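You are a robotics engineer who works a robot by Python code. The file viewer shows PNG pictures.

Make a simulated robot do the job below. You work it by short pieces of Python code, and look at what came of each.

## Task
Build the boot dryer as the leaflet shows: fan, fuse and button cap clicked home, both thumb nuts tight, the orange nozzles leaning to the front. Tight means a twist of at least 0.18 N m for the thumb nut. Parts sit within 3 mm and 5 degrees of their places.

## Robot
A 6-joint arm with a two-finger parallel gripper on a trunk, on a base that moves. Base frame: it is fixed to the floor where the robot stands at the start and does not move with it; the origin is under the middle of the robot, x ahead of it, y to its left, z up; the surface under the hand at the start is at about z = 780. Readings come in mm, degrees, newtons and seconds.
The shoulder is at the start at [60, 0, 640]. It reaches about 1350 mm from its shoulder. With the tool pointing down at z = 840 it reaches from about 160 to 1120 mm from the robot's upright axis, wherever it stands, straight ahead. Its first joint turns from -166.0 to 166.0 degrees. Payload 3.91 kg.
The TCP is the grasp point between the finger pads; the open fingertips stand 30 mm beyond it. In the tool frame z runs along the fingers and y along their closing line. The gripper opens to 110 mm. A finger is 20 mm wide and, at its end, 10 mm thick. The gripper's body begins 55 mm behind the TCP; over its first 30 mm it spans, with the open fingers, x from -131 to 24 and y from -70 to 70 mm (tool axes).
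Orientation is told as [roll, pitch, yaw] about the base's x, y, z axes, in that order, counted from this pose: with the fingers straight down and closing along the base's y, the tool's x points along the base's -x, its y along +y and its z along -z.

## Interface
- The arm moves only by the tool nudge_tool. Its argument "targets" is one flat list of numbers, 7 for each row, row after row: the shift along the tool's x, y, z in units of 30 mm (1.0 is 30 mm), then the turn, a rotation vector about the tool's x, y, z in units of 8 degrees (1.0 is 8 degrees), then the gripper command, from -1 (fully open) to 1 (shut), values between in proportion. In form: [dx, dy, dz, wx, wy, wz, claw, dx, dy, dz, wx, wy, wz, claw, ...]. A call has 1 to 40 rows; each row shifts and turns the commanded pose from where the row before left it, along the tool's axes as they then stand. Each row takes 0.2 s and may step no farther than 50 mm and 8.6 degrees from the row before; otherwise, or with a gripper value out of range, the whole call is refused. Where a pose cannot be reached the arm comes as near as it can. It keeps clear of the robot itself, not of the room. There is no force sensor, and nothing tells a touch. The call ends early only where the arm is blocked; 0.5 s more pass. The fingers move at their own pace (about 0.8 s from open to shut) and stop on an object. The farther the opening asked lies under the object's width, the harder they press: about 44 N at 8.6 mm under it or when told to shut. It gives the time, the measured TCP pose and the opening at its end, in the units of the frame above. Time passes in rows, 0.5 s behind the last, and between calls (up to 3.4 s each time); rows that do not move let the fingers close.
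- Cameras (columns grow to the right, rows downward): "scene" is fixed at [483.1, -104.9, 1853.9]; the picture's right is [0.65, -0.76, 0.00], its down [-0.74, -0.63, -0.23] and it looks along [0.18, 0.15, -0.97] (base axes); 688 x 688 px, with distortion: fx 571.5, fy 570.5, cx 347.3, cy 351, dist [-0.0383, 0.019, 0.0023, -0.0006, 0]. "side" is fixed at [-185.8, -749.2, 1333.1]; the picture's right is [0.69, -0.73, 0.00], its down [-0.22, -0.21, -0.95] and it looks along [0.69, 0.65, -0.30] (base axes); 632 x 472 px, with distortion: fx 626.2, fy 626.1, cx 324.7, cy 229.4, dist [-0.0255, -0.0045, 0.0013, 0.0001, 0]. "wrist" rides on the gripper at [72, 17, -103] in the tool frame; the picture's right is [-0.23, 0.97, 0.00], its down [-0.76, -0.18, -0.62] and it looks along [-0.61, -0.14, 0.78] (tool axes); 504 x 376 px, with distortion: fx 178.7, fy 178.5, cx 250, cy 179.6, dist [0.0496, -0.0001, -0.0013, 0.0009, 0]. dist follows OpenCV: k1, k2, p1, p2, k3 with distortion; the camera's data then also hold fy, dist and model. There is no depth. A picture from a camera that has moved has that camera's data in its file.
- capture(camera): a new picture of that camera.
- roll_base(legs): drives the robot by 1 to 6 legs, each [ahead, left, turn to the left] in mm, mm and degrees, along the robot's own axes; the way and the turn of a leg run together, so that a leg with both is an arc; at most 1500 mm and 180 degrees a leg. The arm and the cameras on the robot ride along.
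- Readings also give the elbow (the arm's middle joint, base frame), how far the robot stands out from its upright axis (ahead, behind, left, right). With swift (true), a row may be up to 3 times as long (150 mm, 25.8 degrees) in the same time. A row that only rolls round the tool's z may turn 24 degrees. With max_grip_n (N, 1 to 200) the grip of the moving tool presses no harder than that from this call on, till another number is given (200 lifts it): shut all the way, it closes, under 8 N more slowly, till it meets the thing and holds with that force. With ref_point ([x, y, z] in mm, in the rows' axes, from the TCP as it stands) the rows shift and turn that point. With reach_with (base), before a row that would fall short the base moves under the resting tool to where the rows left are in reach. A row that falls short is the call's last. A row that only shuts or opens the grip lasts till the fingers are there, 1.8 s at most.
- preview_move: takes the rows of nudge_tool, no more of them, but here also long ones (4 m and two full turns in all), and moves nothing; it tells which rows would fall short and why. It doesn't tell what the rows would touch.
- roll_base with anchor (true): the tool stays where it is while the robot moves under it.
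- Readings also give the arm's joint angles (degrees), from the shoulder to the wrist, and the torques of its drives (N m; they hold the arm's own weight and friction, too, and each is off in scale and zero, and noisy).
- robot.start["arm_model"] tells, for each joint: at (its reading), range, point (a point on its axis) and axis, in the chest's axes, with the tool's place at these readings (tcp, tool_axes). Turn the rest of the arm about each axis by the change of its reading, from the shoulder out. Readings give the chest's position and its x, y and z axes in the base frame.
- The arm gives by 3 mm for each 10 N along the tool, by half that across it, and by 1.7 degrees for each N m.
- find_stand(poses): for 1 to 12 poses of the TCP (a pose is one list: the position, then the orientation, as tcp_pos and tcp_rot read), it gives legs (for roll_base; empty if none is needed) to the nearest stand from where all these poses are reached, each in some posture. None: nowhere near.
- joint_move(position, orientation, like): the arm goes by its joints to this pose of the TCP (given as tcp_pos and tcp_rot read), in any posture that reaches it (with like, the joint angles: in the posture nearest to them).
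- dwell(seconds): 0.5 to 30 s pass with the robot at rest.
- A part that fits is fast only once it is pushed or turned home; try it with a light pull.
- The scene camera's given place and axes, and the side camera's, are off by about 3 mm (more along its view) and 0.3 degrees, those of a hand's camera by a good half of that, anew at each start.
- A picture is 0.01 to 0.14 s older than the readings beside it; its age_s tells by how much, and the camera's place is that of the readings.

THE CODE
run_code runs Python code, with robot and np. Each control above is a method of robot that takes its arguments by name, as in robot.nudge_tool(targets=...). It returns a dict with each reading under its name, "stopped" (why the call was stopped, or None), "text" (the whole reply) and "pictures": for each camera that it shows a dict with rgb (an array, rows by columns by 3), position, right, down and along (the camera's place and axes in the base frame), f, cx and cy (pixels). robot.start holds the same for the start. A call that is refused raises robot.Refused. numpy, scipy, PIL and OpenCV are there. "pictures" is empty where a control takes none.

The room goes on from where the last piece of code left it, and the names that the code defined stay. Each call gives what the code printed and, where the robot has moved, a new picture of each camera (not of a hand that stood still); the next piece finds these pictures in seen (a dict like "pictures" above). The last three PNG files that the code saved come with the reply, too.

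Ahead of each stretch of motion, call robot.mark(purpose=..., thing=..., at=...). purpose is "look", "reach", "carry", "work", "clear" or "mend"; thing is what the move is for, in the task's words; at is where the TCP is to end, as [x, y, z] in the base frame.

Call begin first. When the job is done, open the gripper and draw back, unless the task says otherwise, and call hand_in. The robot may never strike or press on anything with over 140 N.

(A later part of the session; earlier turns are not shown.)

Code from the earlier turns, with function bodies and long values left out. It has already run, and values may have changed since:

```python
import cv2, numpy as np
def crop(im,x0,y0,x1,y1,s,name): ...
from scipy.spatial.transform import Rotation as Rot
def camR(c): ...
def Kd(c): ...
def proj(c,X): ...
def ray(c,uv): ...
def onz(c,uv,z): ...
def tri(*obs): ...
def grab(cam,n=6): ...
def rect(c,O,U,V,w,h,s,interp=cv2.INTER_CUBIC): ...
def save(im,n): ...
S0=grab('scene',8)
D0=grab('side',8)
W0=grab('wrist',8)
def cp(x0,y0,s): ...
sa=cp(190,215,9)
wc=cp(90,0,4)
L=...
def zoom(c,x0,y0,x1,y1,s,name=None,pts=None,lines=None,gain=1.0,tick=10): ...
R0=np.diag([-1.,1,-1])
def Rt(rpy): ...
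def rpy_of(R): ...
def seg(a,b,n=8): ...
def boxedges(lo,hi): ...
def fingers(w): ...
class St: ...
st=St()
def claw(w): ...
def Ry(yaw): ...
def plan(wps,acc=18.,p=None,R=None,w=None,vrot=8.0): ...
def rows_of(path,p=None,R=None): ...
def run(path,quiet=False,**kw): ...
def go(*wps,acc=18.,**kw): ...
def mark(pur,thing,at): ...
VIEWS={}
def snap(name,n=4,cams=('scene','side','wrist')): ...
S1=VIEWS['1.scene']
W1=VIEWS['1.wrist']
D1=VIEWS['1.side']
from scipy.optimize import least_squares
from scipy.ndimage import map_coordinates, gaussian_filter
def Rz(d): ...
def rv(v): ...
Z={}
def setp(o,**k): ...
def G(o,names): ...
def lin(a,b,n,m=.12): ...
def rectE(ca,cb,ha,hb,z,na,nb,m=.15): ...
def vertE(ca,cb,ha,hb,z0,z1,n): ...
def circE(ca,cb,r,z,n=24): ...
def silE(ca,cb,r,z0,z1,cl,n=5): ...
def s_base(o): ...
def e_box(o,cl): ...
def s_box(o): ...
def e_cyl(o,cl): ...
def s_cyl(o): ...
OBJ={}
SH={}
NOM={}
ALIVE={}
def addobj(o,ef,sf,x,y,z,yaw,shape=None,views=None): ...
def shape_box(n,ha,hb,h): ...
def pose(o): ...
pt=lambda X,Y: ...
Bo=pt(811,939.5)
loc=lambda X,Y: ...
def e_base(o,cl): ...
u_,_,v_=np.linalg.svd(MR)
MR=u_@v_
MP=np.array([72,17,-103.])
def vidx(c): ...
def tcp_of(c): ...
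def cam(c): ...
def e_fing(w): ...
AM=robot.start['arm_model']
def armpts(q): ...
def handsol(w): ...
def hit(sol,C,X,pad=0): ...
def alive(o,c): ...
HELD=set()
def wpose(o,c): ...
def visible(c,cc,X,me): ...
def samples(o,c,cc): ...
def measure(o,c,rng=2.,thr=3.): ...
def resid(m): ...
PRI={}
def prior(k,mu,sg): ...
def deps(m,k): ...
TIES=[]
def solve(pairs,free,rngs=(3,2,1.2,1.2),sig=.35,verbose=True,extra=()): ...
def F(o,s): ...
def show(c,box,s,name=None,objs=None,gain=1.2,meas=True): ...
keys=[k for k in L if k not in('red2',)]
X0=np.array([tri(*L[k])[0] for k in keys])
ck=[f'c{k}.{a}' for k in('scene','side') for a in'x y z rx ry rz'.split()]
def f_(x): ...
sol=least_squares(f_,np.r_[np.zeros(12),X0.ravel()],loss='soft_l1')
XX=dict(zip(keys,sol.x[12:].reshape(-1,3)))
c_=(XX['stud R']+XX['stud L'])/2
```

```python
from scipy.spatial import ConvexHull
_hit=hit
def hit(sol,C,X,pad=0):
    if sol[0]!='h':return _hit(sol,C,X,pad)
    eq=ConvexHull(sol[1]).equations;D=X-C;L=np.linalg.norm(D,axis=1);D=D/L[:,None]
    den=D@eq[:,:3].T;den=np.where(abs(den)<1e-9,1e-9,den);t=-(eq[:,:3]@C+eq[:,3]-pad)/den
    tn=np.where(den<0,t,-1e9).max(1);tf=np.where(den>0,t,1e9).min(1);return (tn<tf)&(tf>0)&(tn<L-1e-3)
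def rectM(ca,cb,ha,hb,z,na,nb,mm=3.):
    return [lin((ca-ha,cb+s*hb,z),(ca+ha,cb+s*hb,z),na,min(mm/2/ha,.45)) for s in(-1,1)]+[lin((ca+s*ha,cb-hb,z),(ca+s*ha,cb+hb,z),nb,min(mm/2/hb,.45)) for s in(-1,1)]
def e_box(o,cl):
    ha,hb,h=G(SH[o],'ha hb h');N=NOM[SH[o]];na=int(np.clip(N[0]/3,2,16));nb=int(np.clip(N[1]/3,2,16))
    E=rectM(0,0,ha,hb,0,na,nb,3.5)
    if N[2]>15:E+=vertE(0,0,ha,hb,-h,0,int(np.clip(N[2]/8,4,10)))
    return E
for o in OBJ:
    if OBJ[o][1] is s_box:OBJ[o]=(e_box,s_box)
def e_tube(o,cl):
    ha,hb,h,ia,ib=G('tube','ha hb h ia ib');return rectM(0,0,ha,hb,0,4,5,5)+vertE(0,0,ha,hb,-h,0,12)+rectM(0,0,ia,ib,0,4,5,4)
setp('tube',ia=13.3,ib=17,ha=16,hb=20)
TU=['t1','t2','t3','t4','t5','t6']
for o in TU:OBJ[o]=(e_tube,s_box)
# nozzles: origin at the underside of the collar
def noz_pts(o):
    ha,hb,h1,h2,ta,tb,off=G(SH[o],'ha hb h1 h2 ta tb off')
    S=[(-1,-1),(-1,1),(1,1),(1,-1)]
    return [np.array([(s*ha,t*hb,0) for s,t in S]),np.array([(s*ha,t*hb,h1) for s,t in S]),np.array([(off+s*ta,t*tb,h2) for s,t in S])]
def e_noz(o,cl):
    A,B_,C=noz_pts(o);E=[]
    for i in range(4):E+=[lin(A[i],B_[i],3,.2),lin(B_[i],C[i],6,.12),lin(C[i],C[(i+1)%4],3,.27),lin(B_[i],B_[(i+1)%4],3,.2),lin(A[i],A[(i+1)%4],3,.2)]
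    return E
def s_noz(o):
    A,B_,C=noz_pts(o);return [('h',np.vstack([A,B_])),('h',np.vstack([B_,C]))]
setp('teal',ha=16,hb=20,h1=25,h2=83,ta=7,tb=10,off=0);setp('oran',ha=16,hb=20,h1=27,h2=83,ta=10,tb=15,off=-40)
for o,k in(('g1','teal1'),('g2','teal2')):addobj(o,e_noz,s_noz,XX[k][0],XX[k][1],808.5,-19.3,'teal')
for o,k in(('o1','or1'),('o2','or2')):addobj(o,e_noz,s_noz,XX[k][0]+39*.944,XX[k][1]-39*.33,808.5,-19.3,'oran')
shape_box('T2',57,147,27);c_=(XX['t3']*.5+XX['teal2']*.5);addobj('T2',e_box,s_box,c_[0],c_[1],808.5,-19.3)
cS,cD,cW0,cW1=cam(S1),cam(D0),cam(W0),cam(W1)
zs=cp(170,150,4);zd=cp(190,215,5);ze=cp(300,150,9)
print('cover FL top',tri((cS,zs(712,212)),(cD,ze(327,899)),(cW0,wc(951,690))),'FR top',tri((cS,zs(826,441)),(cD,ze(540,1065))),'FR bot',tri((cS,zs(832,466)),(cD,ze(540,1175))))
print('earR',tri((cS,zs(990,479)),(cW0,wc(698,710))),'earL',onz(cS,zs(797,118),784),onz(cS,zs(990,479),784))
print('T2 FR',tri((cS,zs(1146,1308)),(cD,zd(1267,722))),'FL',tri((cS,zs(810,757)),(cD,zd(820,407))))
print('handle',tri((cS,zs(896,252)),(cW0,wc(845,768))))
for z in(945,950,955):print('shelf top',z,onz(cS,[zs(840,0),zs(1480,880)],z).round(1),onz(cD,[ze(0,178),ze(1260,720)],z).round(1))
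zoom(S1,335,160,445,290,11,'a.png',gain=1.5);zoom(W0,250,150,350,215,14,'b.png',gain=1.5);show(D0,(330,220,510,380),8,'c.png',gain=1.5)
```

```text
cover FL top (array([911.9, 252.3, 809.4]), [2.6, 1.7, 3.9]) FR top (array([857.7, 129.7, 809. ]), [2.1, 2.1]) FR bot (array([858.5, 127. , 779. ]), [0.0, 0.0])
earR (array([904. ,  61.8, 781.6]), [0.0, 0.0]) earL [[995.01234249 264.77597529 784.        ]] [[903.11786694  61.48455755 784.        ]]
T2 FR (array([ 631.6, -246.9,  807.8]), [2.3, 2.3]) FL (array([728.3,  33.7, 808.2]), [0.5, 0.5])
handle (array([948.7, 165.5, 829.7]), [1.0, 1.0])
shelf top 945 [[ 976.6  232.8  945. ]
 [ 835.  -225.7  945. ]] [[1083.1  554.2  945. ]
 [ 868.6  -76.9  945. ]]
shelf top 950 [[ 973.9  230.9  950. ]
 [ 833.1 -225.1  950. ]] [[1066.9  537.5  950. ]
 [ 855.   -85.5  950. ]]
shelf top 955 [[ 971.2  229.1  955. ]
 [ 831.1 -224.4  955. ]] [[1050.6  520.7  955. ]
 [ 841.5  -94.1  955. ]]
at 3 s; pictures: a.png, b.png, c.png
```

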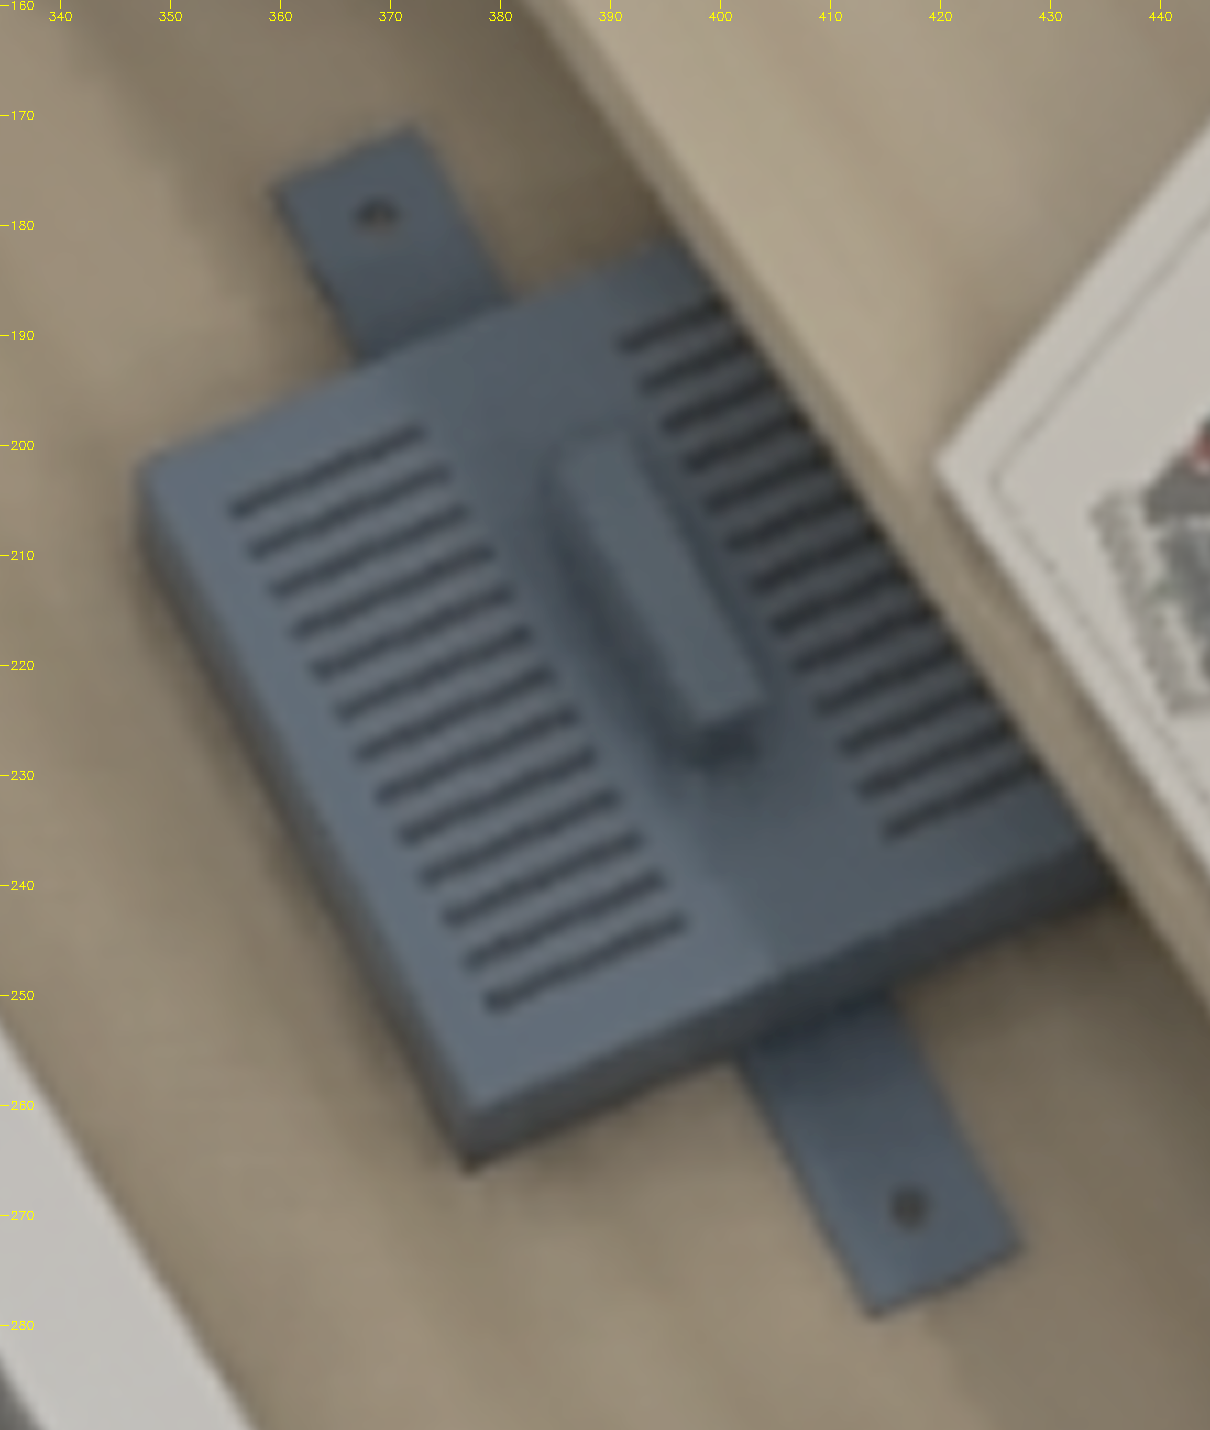

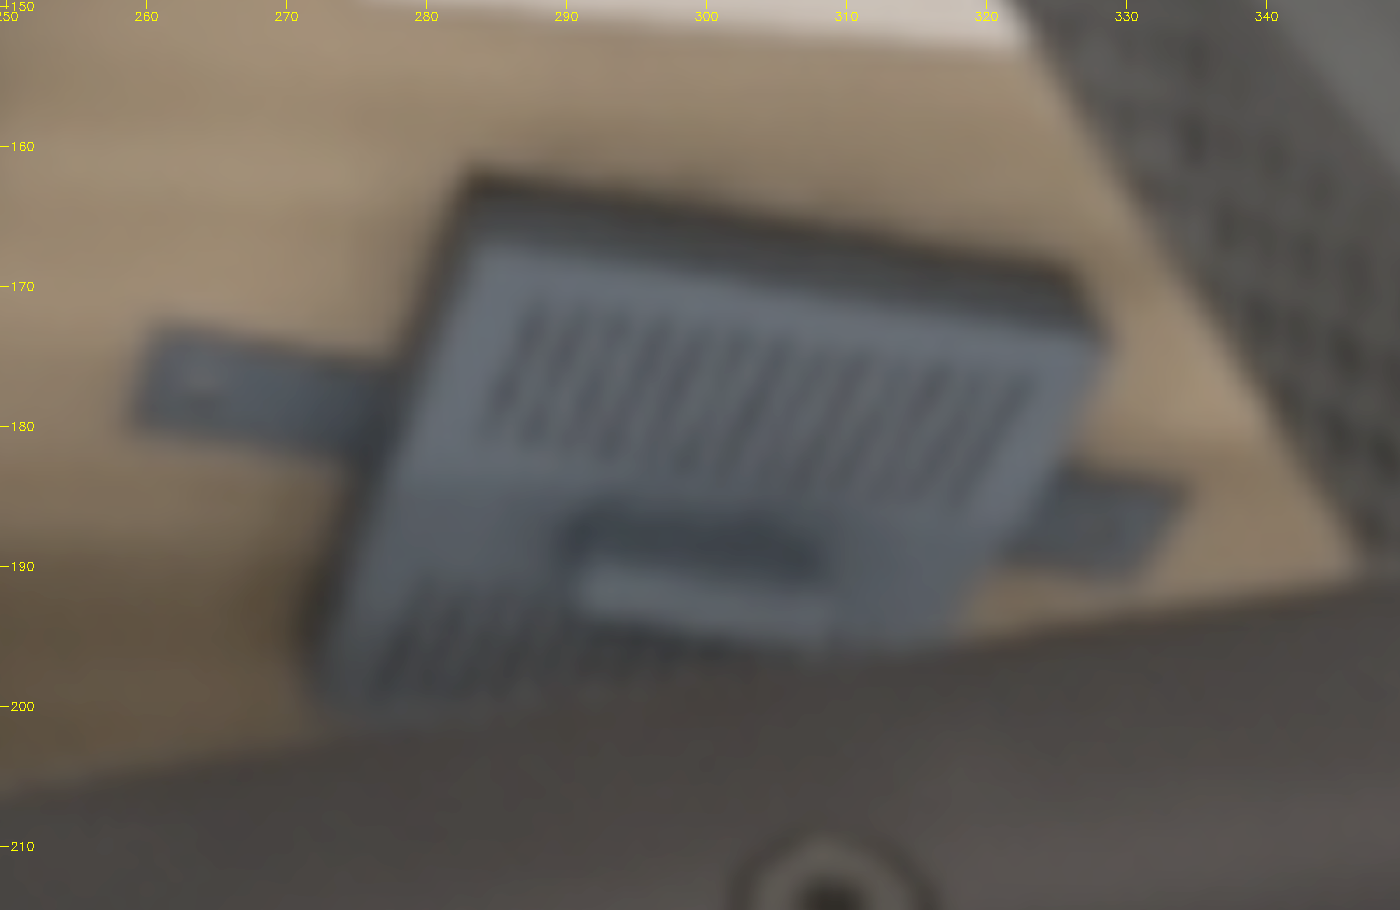

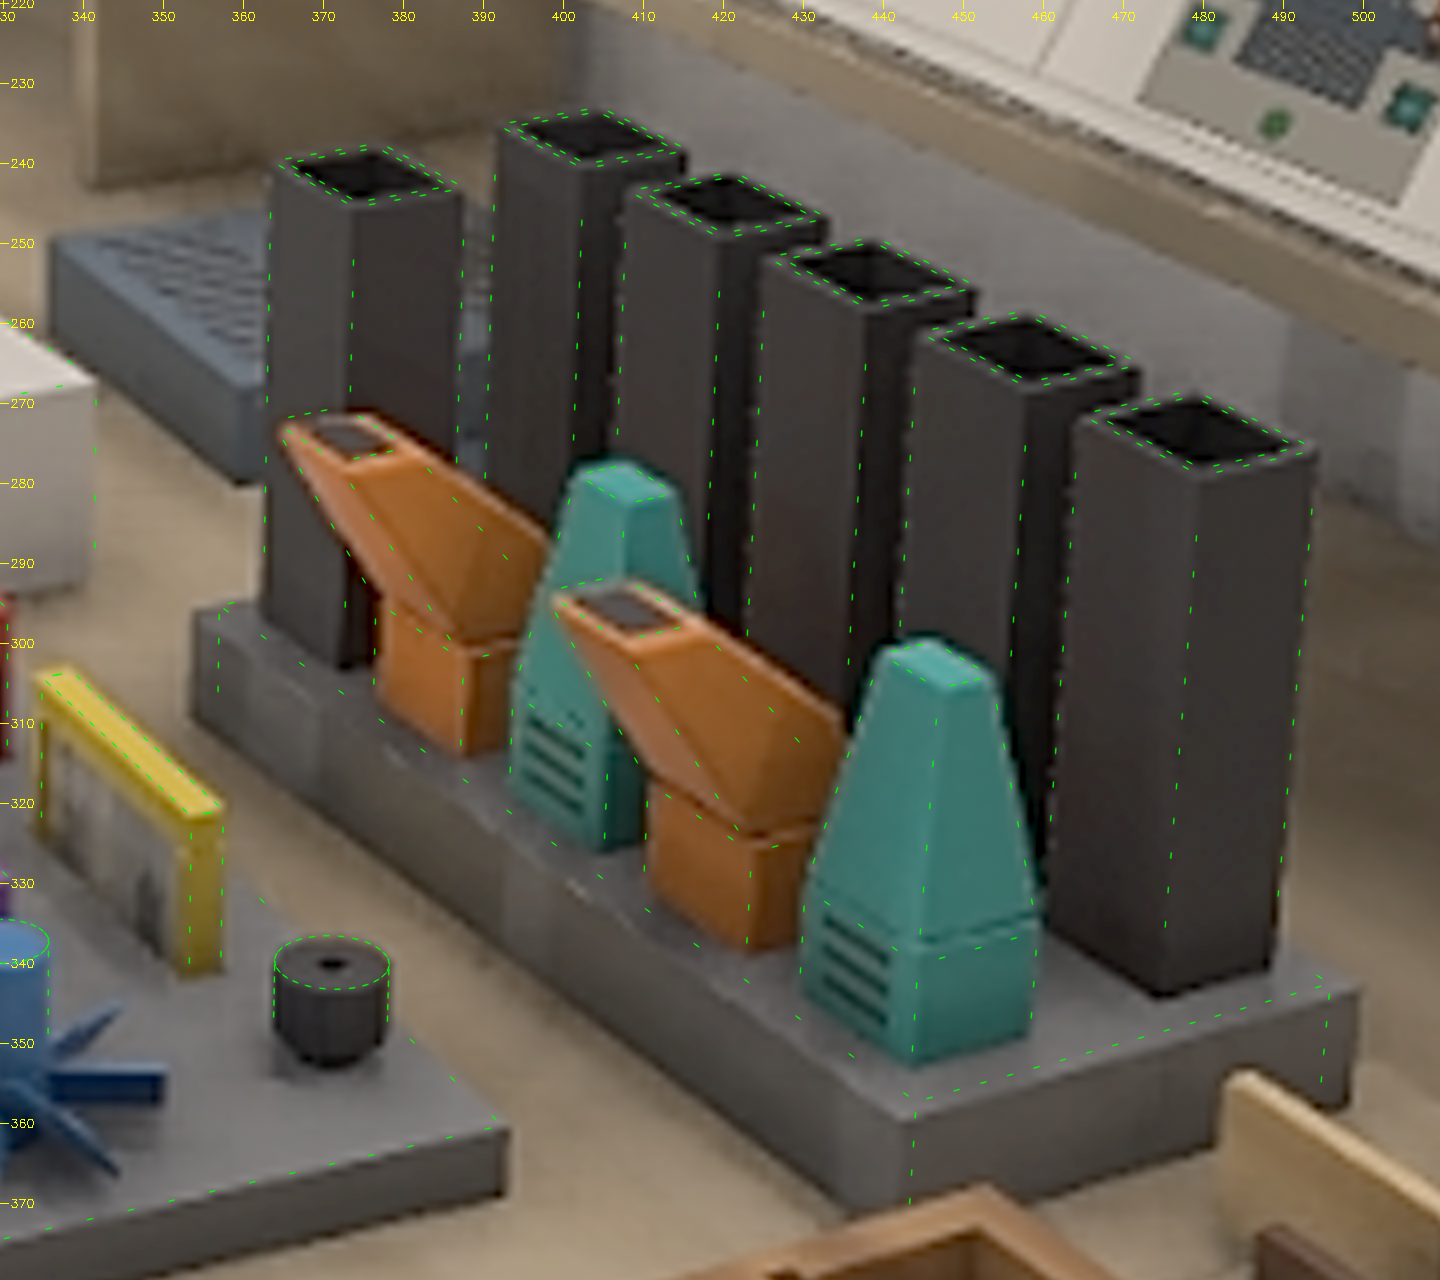

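```python
def e_cov(o,cl):
    ha,hb,h,ea,eb,et,ka,kb,kh,hy,hr=G('cov','ha hb h ea eb et ka kb kh hy hr')
    E=rectM(0,0,ha,hb,h,14,14,5)+vertE(0,0,ha,hb,0,h,3)+rectM(0,0,ka,kb,kh,2,8,4)+vertE(0,0,ka,kb,h,kh,3)
    for s in(-1,1):
        E+=[lin((u*ea,s*(hb+4),et),(u*ea,s*eb,et),8,.08) for u in(-1,1)]+[lin((-ea,s*eb,et),(ea,s*eb,et),5,.18)]
    return E
def s_cov(o):
    ha,hb,h,ea,eb,et,ka,kb,kh=G('cov','ha hb h ea eb et ka kb kh');return [('b',(-ha,-hb,0),(ha,hb,h)),('b',(-ea,-eb,0),(ea,eb,et)),('b',(-ka,-kb,h),(ka,kb,kh))]
addobj('cov',e_cov,s_cov,950,163.7,779,-24.3);setp('cov',ha=70,hb=68,h=30,ea=14.5,eb=126,et=3,ka=6.5,kb=27.5,kh=50,hy=112,hr=4)
def e_shelf(o,cl):
    t,=G(o,'t');return [lin((0,-380,0),(0,700,0),60,.01),lin((0,-380,-t),(0,700,-t),60,.01)]
def s_shelf(o):
    t,=G(o,'t');return [('b',(0,-1200,-t),(230,900,0))]
addobj('sh',e_shelf,s_shelf,905,0,949,-18.3);setp('sh',t=18)
setp('T2',ha=60,hb=149);setp('T1',hb=147)
for o in('o1','o2','g1','g2'):Z[o+'.z']=809
Z['oran.off']=-39
ALL=[o for o in OBJ]
def freeall():
    f=[f'c{k}.{a}' for k in('scene','side','wrist') for a in'x y z rx ry rz'.split()]+F('fin','hx tip dw')
    f+=F('B','x y z yaw a0 a1 hb well Hb Hl Ht Fa Fl Ft Ta Tb Tha Thb Ua Ub Uha Uhb Sf Sr Sb Sha Shb')
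    for o in('T1','T2','filt','brown','fuse'):f+=F(o,'x y z yaw ha hb')
    for o in['h1','h2','g1','g2','o1','o2']+TU:f+=F(o,'x y z yaw')
    for o in('fan','cap','nA','nB'):f+=F(o,'x y z')
    f+=F('heat','ha hb')+['fan.r','cap.r','nut.r']+F('tube','ha hb ia ib')+F('teal','ha hb h1 h2 ta tb')+F('oran','ha hb h1 h2 ta tb off')+F('cov','x y z yaw ha hb h ea eb ka kb kh')+F('sh','x z yaw t')
    return f
TIES[:]=[lambda:np.array([(Z[o+'.yaw']-Z['T1.yaw'])/1. for o in('h1','h2','filt','brown','fuse')]+[(Z[o+'.yaw']-Z['T2.yaw'])/.7 for o in TU+['g1','g2','o1','o2']])]
pairs=[(o,c) for c in(S0,S1,D0,D1,W0,W1) for o in ALL+['fin'] if not(o=='fin' and c['kind']=='scene')]
free=freeall()+[k for n_ in'01' for k in F('v'+n_,'x y z rx ry rz')]
import time;t=time.time();solve(pairs,free,rngs=(3,2,1.5,1.2));print(time.time()-t)
show(S1,(170,150,540,520),4,'a.png');show(D0,(190,195,510,395),5,'b.png');show(W0,(100,0,504,240),4,'c.png')
```

```text
{'0.scene': (854, 0.27), '1.scene': (1079, 0.18), '0.side': (1163, 0.23), '1.side': (749, 0.22), '0.wrist': (891, 0.27), '1.wrist': (257, 0.23)}
cscene x=-3.83(1.28) y=-1.71(0.94) z=1.42(1.38) rx=-0.14(0.06) ry=-0.47(0.06) rz=0.05(0.09)
cside x=0.39(1.70) y=2.46(1.64) z=5.33(0.91) rx=0.05(0.03) ry=-0.09(0.09) rz=0.06(0.04)
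cwrist x=0.11(0.26) y=0.46(0.23) z=-0.09(0.40) rx=0.02(0.10) ry=0.31(0.09) rz=-0.09(0.07)
fin hx=9.63(0.08) tip=30.05(0.28) dw=0.49(0.09)
B x=729.74(0.71) y=281.45(0.67) z=839.93(0.55) yaw=-19.06(0.09) a0=-129.48(0.23) a1=99.76(0.22) hb=149.49(0.25) well=39.70(0.11) Hb=55.70(0.14) Hl=32.09(0.19) Ht=6.15(0.12) Fa=54.98(0.21) Fl=42.14(0.36) Ft=5.15(0.16) Ta=-54.68(0.20) Tb=23.83(0.27) Tha=7.00(0.14) Thb=16.22(0.26) Ua=-54.74(0.25) Ub=-29.85(0.26) Uha=6.11(0.21) Uhb=9.18(0.25) Sf=-54.78(0.17) Sr=54.82(0.19) Sb=117.32(0.21) Sha=13.69(0.08) Shb=16.60(0.10)
T1 x=578.29(0.47) y=-15.64(0.46) z=796.92(0.58) yaw=-22.94(0.10) ha=74.74(0.16) hb=144.26(0.25)
T2 x=739.66(0.57) y=-129.35(0.53) z=809.59(0.59) yaw=-19.26(0.12) ha=64.42(0.22) hb=149.32(0.26)
filt x=613.12(0.46) y=-46.90(0.46) z=838.35(0.56) yaw=-22.92(0.18) ha=5.22(0.07) hb=41.57(0.19)
brown x=577.50(0.47) y=-4.18(0.45) z=827.93(0.59) yaw=-22.64(0.45) ha=6.90(0.09) hb=15.89(0.13)
fuse x=558.33(0.49) y=-49.95(0.46) z=825.73(0.63) yaw=-22.65(0.81) ha=5.83(0.15) hb=8.75(0.14)
h1 x=623.83(0.48) y=41.16(0.45) z=837.55(0.55) yaw=-22.76(0.20)
h2 x=641.30(0.51) y=82.47(0.48) z=837.42(0.55) yaw=-22.76(0.27)
g1 x=669.54(0.57) y=-227.22(0.54) z=810.17(2.02) yaw=-18.45(0.45)
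g2 x=706.89(0.51) y=-118.12(0.50) z=810.08(2.02) yaw=-19.62(0.40)
o1 x=688.72(0.55) y=-172.52(0.52) z=810.19(2.02) yaw=-19.47(0.27)
o2 x=726.91(0.53) y=-62.87(0.51) z=809.73(2.03) yaw=-18.61(0.28)
t1 x=732.56(0.60) y=-249.10(0.59) z=936.25(0.53) yaw=-19.36(0.33)
t2 x=751.27(0.58) y=-194.34(0.56) z=936.34(0.53) yaw=-19.79(0.32)
t3 x=770.40(0.56) y=-139.58(0.54) z=936.32(0.53) yaw=-19.85(0.29)
t4 x=789.39(0.56) y=-85.14(0.54) z=936.00(0.54) yaw=-20.17(0.31)
t5 x=808.44(0.57) y=-30.72(0.56) z=935.93(0.56) yaw=-19.63(0.43)
t6 x=744.29(0.52) y=-7.98(0.50) z=935.77(0.55) yaw=-20.18(0.36)
fan x=515.04(0.47) y=-98.22(0.46) z=840.50(0.55) r=10.44(0.06)
cap x=538.42(0.46) y=16.02(0.45) z=815.90(0.57) r=12.28(0.06)
nA x=573.25(0.51) y=104.14(0.51) z=818.32(0.59)
nB x=588.52(0.48) y=-129.61(0.46) z=819.11(0.57)
heat ha=31.56(0.09) hb=5.98(0.05)
nut r=12.93(0.06)
tube ha=14.69(0.07) hb=20.27(0.06) ia=13.95(0.06) ib=16.97(0.07)
teal ha=16.40(0.17) hb=20.15(0.12) h1=25.43(2.04) h2=84.65(2.02) ta=7.00(0.12) tb=10.75(0.11)
oran ha=16.10(0.14) hb=20.03(0.13) h1=27.66(2.03) h2=84.06(2.02) ta=9.28(0.12) tb=16.01(0.13) off=-43.03(0.22)
cov x=950.11(0.85) y=160.50(0.78) z=776.98(0.80) yaw=-24.25(0.11) ha=70.67(0.28) hb=70.60(0.19) h=34.04(0.43) ea=16.79(0.12) eb=128.54(0.28) ka=6.73(0.20) kb=28.63(0.50) kh=53.57(0.73)
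sh x=907.60(0.71) z=951.42(0.55) yaw=-18.47(0.09) t=23.73(0.18)
v0 x=-0.04(0.48) y=0.07(0.47) z=-0.47(0.49) rx=-0.10(0.08) ry=0.03(0.10) rz=0.14(0.09)
v1 x=0.21(0.46) y=-0.14(0.45) z=0.19(0.47) rx=-0.06(0.09) ry=-0.06(0.10) rz=-0.08(0.09)
28.109980583190918
at 3 s; pictures: a.png, b.png, c.png
```

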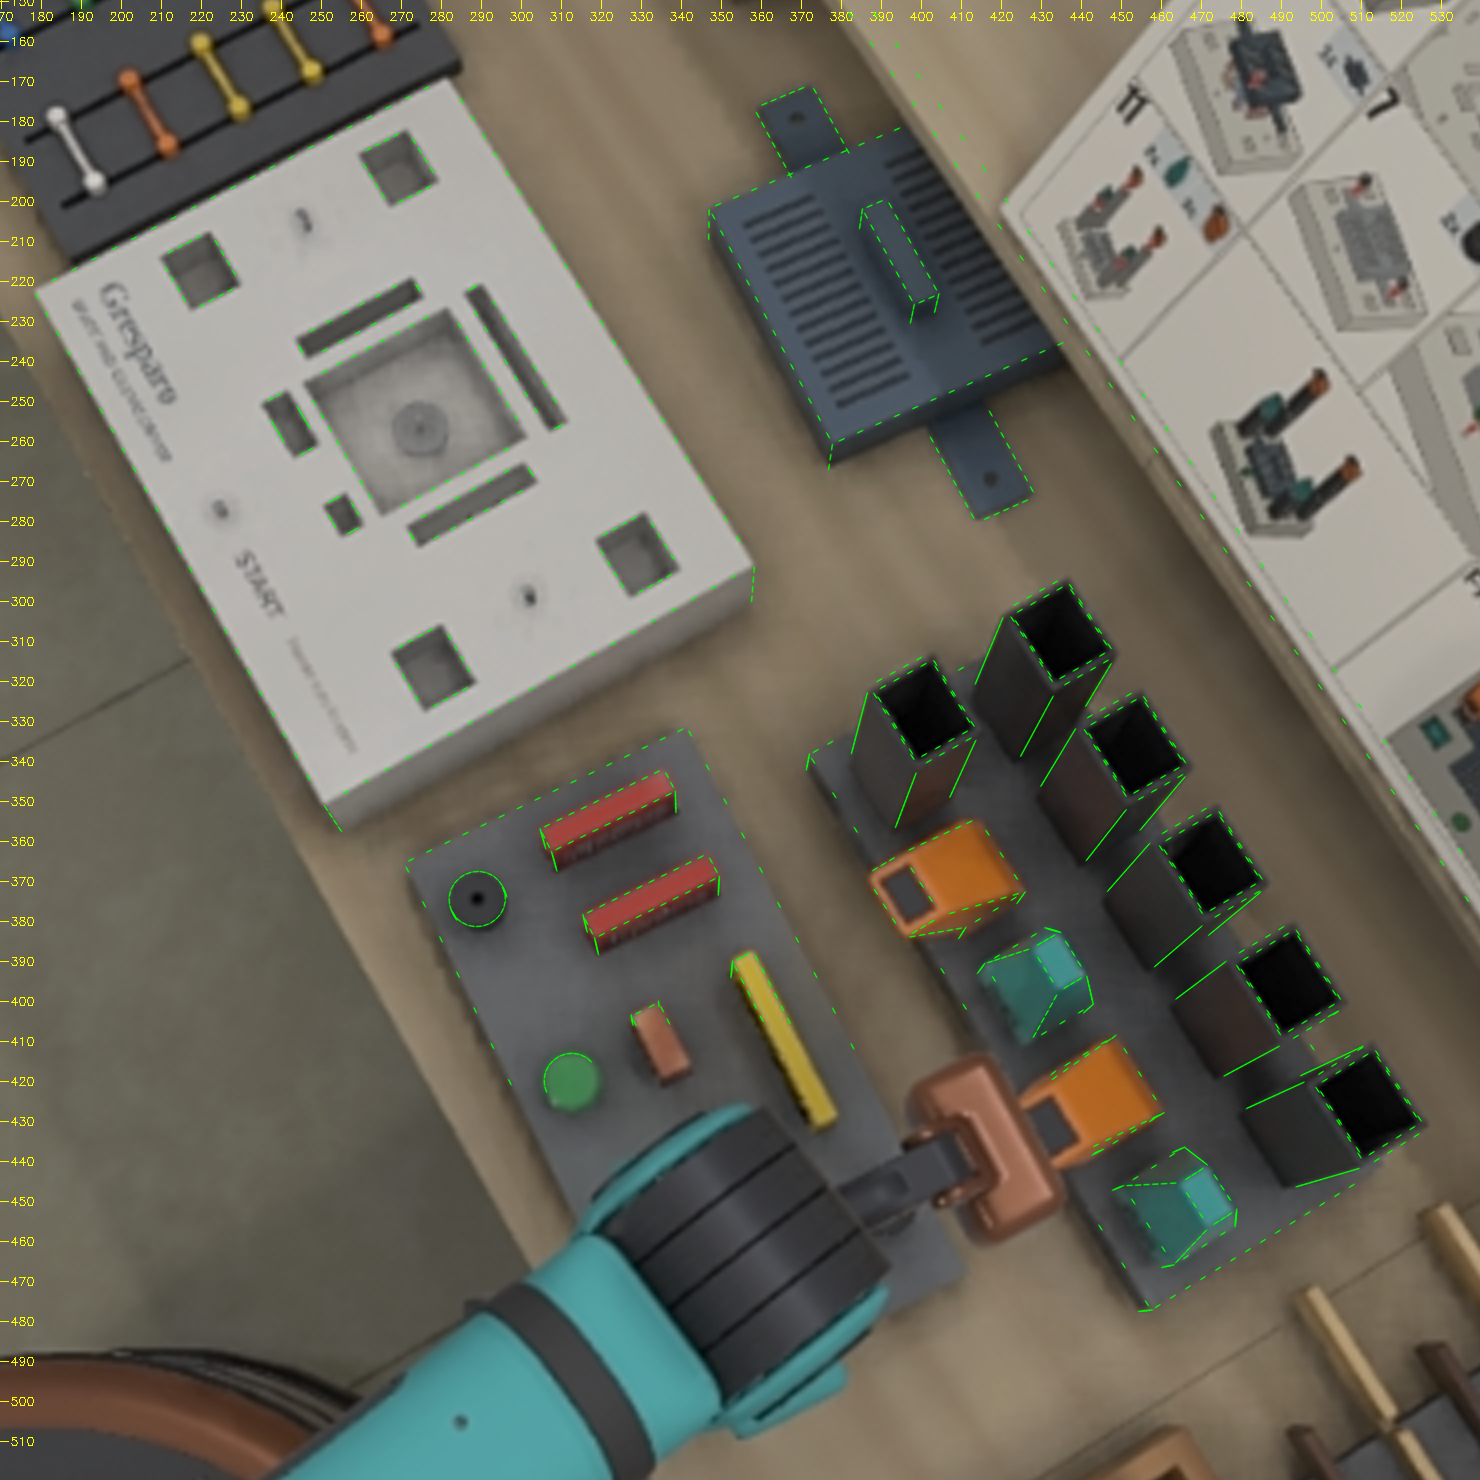

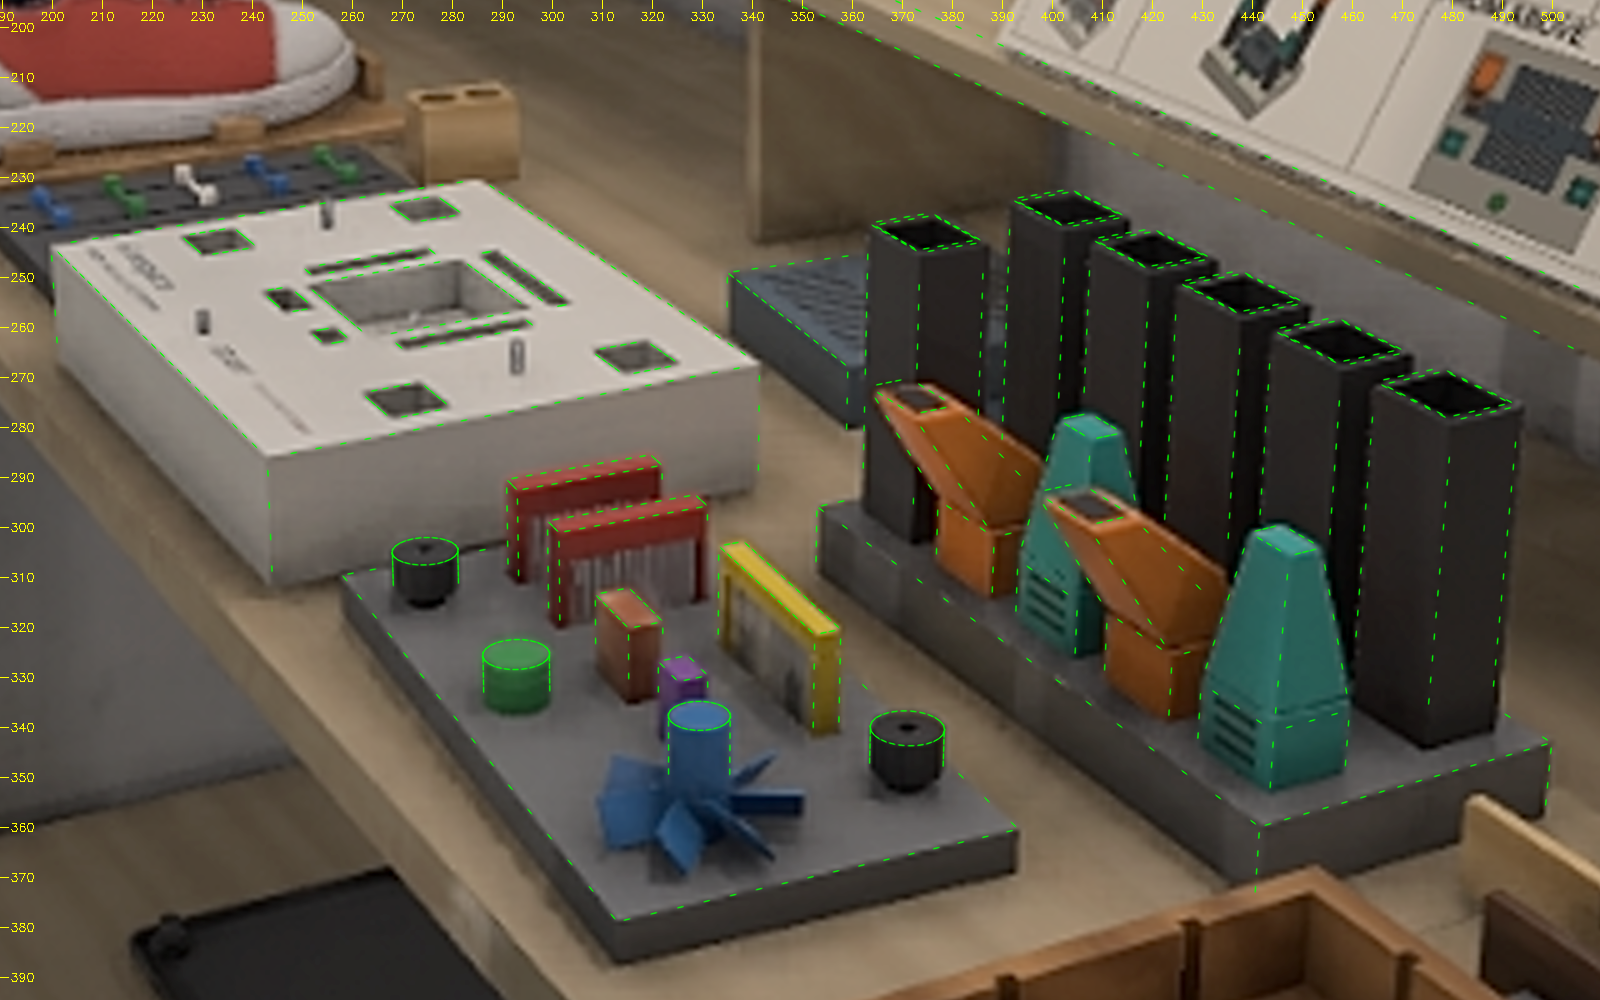

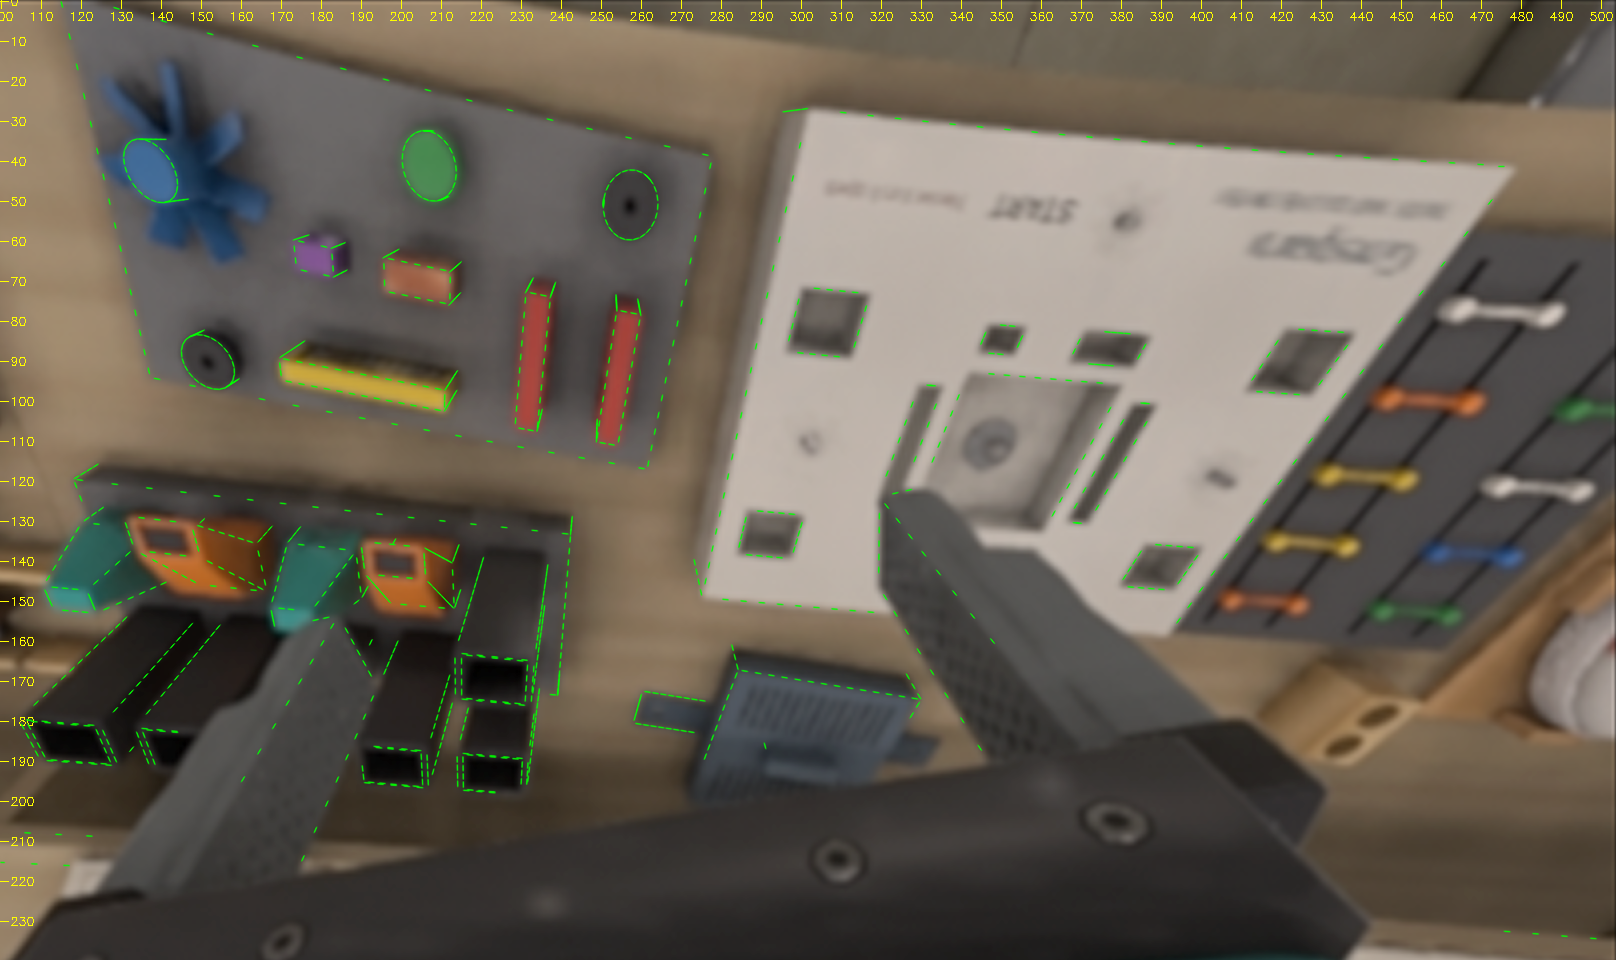

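```python
cS,cD,cW0,cW1=cam(S1),cam(D0),cam(W0),cam(W1)
Bp,BR_=pose('B')
for nm,ob in dict(tip=[(cS,(274.7,257.2)),(cD,sa(744,388)),(cW0,(348.7,111.7))],boss=[(cS,(274.6,256.9)),(cW0,(346.7,110.7))]).items():
    X,e=tri(*ob);print(nm,X,e,(BR_.T@(X-Bp)).round(1))
def true_pose(name): return tcp_of(VIEWS[name+'.wrist'])
def setbias(name):
    c=VIEWS[name+'.wrist'];p,R=tcp_of(c);st.bp=p-c['pc'];st.bR=R@c['Rc'].T
    print('bias',st.bp.round(2),np.degrees(Rot.from_matrix(st.bR).as_rotvec()).round(2))
def W_(p,R=None,**k):
    d=dict(p=np.array(p,float)-st.bp,**k)
    if R is not None:d['R']=st.bR.T@R
    return d
setbias('1')
def hold(w,n=1,**kw): return run([(st.p.copy(),st.R.copy(),w)]*n,**kw)
fp=np.array(G('fan','x y z'));g=fp+[0,0,10.5]
mark('reach','fan',g)
go(W_(g+[0,0,25],Ry(-23),r=10),W_(g,v=18))
hold(0)
snap('2',cams=('wrist','side'))
zoom(VIEWS['2.wrist'],170,40,350,220,6,'a.png')
```

```text
tip [725.2 276.8 833. ] [1.9, 1.1, 1.3] [-2.8 -5.9 -6.9]
boss [729.9 281.3 816. ] [0.4, 0.4] [  0.2  -0.1 -23.9]
bias [-1.29 -1.14  1.59] [-0.27 -0.29  0.02]
t 4.5 rows 4 tcp [513.8, -97.2, 852.4] [0.2, 0.3, -23.0] w 42.3 err [-2.5 -0.1  3. ] [ 0.03 -0.1   0.01] tq [1.52, -17.17, 0.53, -14.98, 0.1, -0.35, 0.0] 
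t 5.1 rows 1 tcp [514.1, -96.7, 852.5] [0.0, 0.4, -23.0] w 20.1 err [-2.2  0.4  3.1] [-0.11  0.07  0.02] tq [1.12, -17.05, -0.17, -15.12, 0.0, -0.34, 0.21]
at 5 s; pictures: scene, wrist, side, a.png
```

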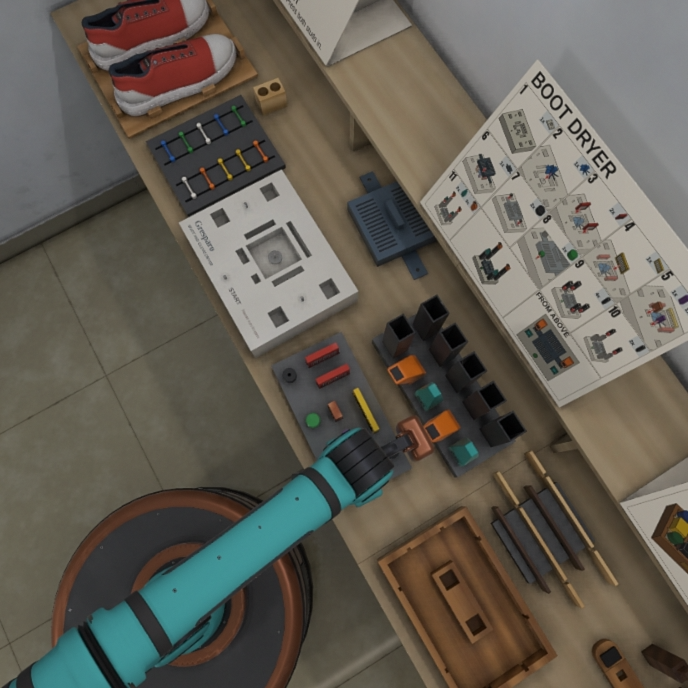

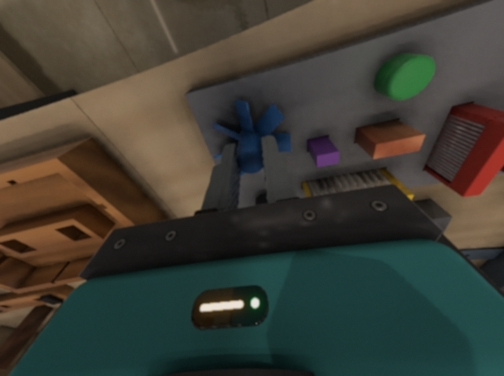

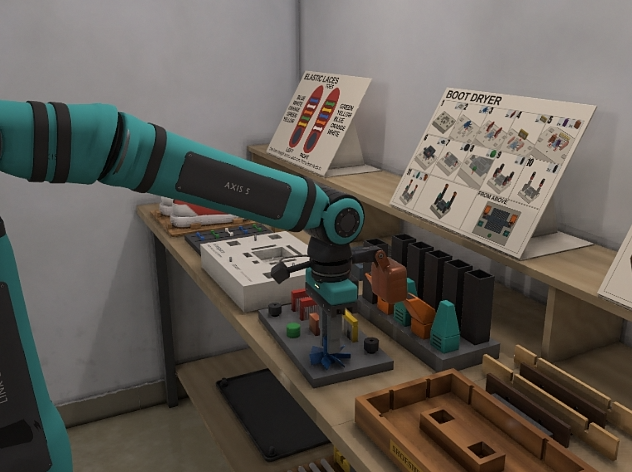

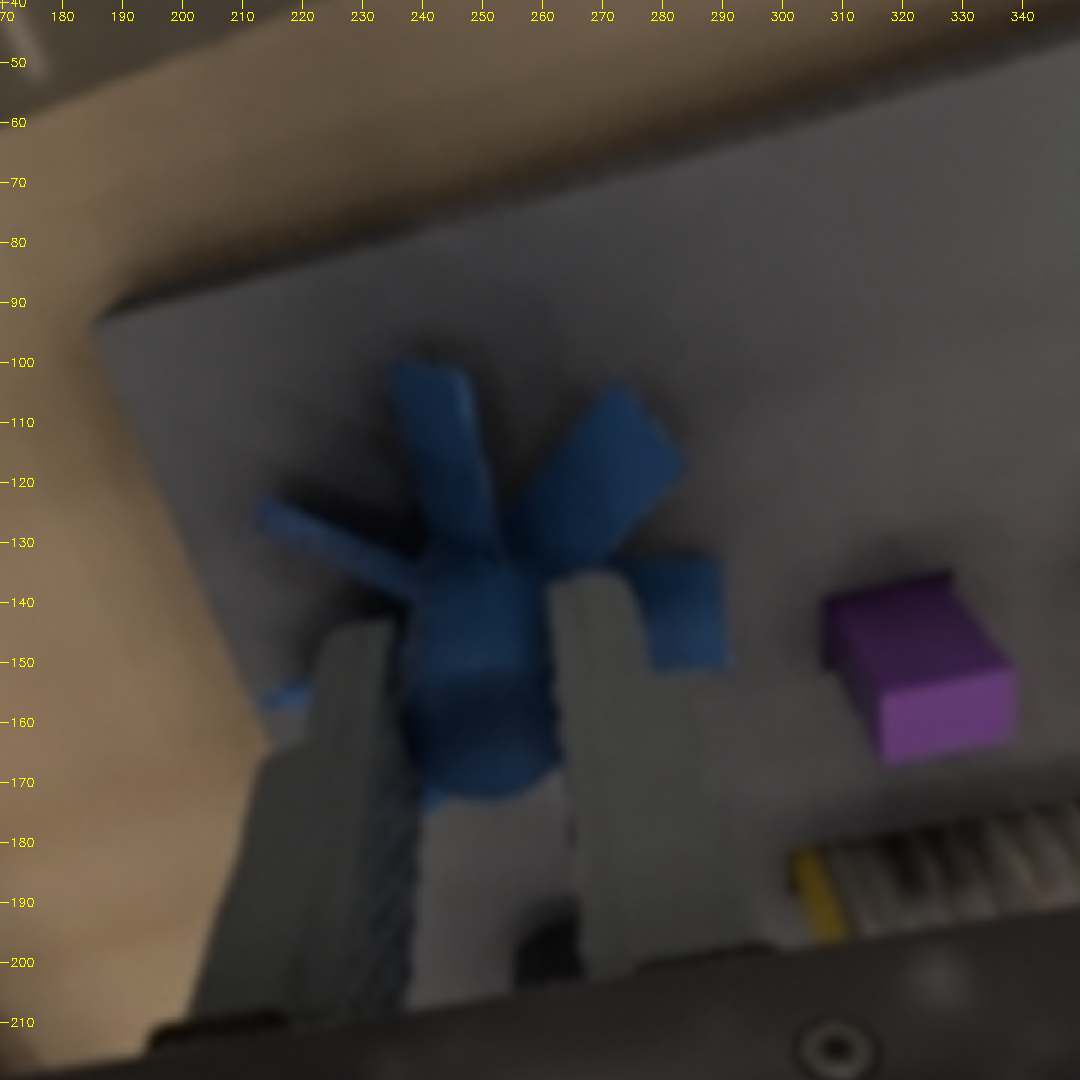

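```python
def locate(name,objs=None,cams=('wrist',),rngs=(4,2,1.2),extra_free=(),verbose=True):
    cs=[VIEWS[name+'.'+k] for k in cams]
    pr=[(o,c) for c in cs for o in (objs or [o for o in OBJ if o not in HELD and o!='sh']) if alive(o,c)]
    return solve(pr,F('v'+name,'x y z rx ry rz')+list(extra_free),rngs=rngs,verbose=verbose)
def report(name):
    c=VIEWS[name+'.wrist'];p,R=tcp_of(c)
    print(name,'true',p.round(2),rpy_of(R).round(2),'| true-read',(p-c['p']).round(2),'| true-cmd',(p-c['pc']).round(2),np.degrees(Rot.from_matrix(R@c['Rc'].T).as_rotvec()).round(2),'| given cam in true tool',(R.T@(c['position']-p)).round(2),np.degrees(Rot.from_matrix(camR(c)@R@MR.T).as_rotvec()).round(2))
locate('2',['T1','h1','h2','filt','brown','fuse','cap','nA','nB'])
for n_ in'012':report(n_)
locate('2',['fan'],extra_free=[],verbose=True) if 0 else None
W2=VIEWS['2.wrist'];z0=G('fan','x y z')
solve([('fan',W2),('fan',VIEWS['2.side'])],F('fan','x y'),rngs=(2,1.2));print(z0)
p,R=tcp_of(W2);print('fan top in tool',R.T@(np.array(G('fan','x y z'))-p))
show(W2,(170,40,504,220),5,'a.png',gain=1.6)
```

```text
{'2.wrist': (111, 0.26)}
v2 x=1.03(0.12) y=-1.25(0.12) z=-0.78(0.19) rx=0.01(0.09) ry=-0.17(0.08) rz=-0.02(0.05)
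0 true [ 617.86   81.67 1140.43] [-0.    0.03  0.04] | true-read [-0.04  0.07 -0.47] | true-cmd [-0.04  0.07 -0.47] [-0.1   0.03  0.14] | given cam in true tool [  74.3    18.98 -105.83] [ 0.07 -0.   -0.  ]
1 true [511.71 -97.14 896.59] [ -0.13  -0.38 -22.98] | true-read [ 0.21 -0.14  0.19] | true-cmd [-1.29 -1.14  1.59] [-0.27 -0.29  0.02] | given cam in true tool [  73.82   17.62 -104.54] [-0.15 -0.06 -0.11]
2 true [515.13 -97.95 851.72] [  0.08   0.24 -23.02] | true-read [ 1.03 -1.25 -0.78] | true-cmd [-1.2  -0.87  2.32] [-0.1 -0.1 -0. ] | given cam in true tool [  73.08   18.12 -104.65] [-0.05  0.02 -0.04]
{'2.wrist': (5, 0.12), '2.side': (5, 0.3)}
fan x=514.54(0.25) y=-98.01(0.36)
[np.float64(515.0357033401676), np.float64(-98.21896850936398), np.float64(840.495239745786)]
fan top in tool [ 0.47151213 -0.29689298 11.22766693]
at 5 s; pictures: a.png
```

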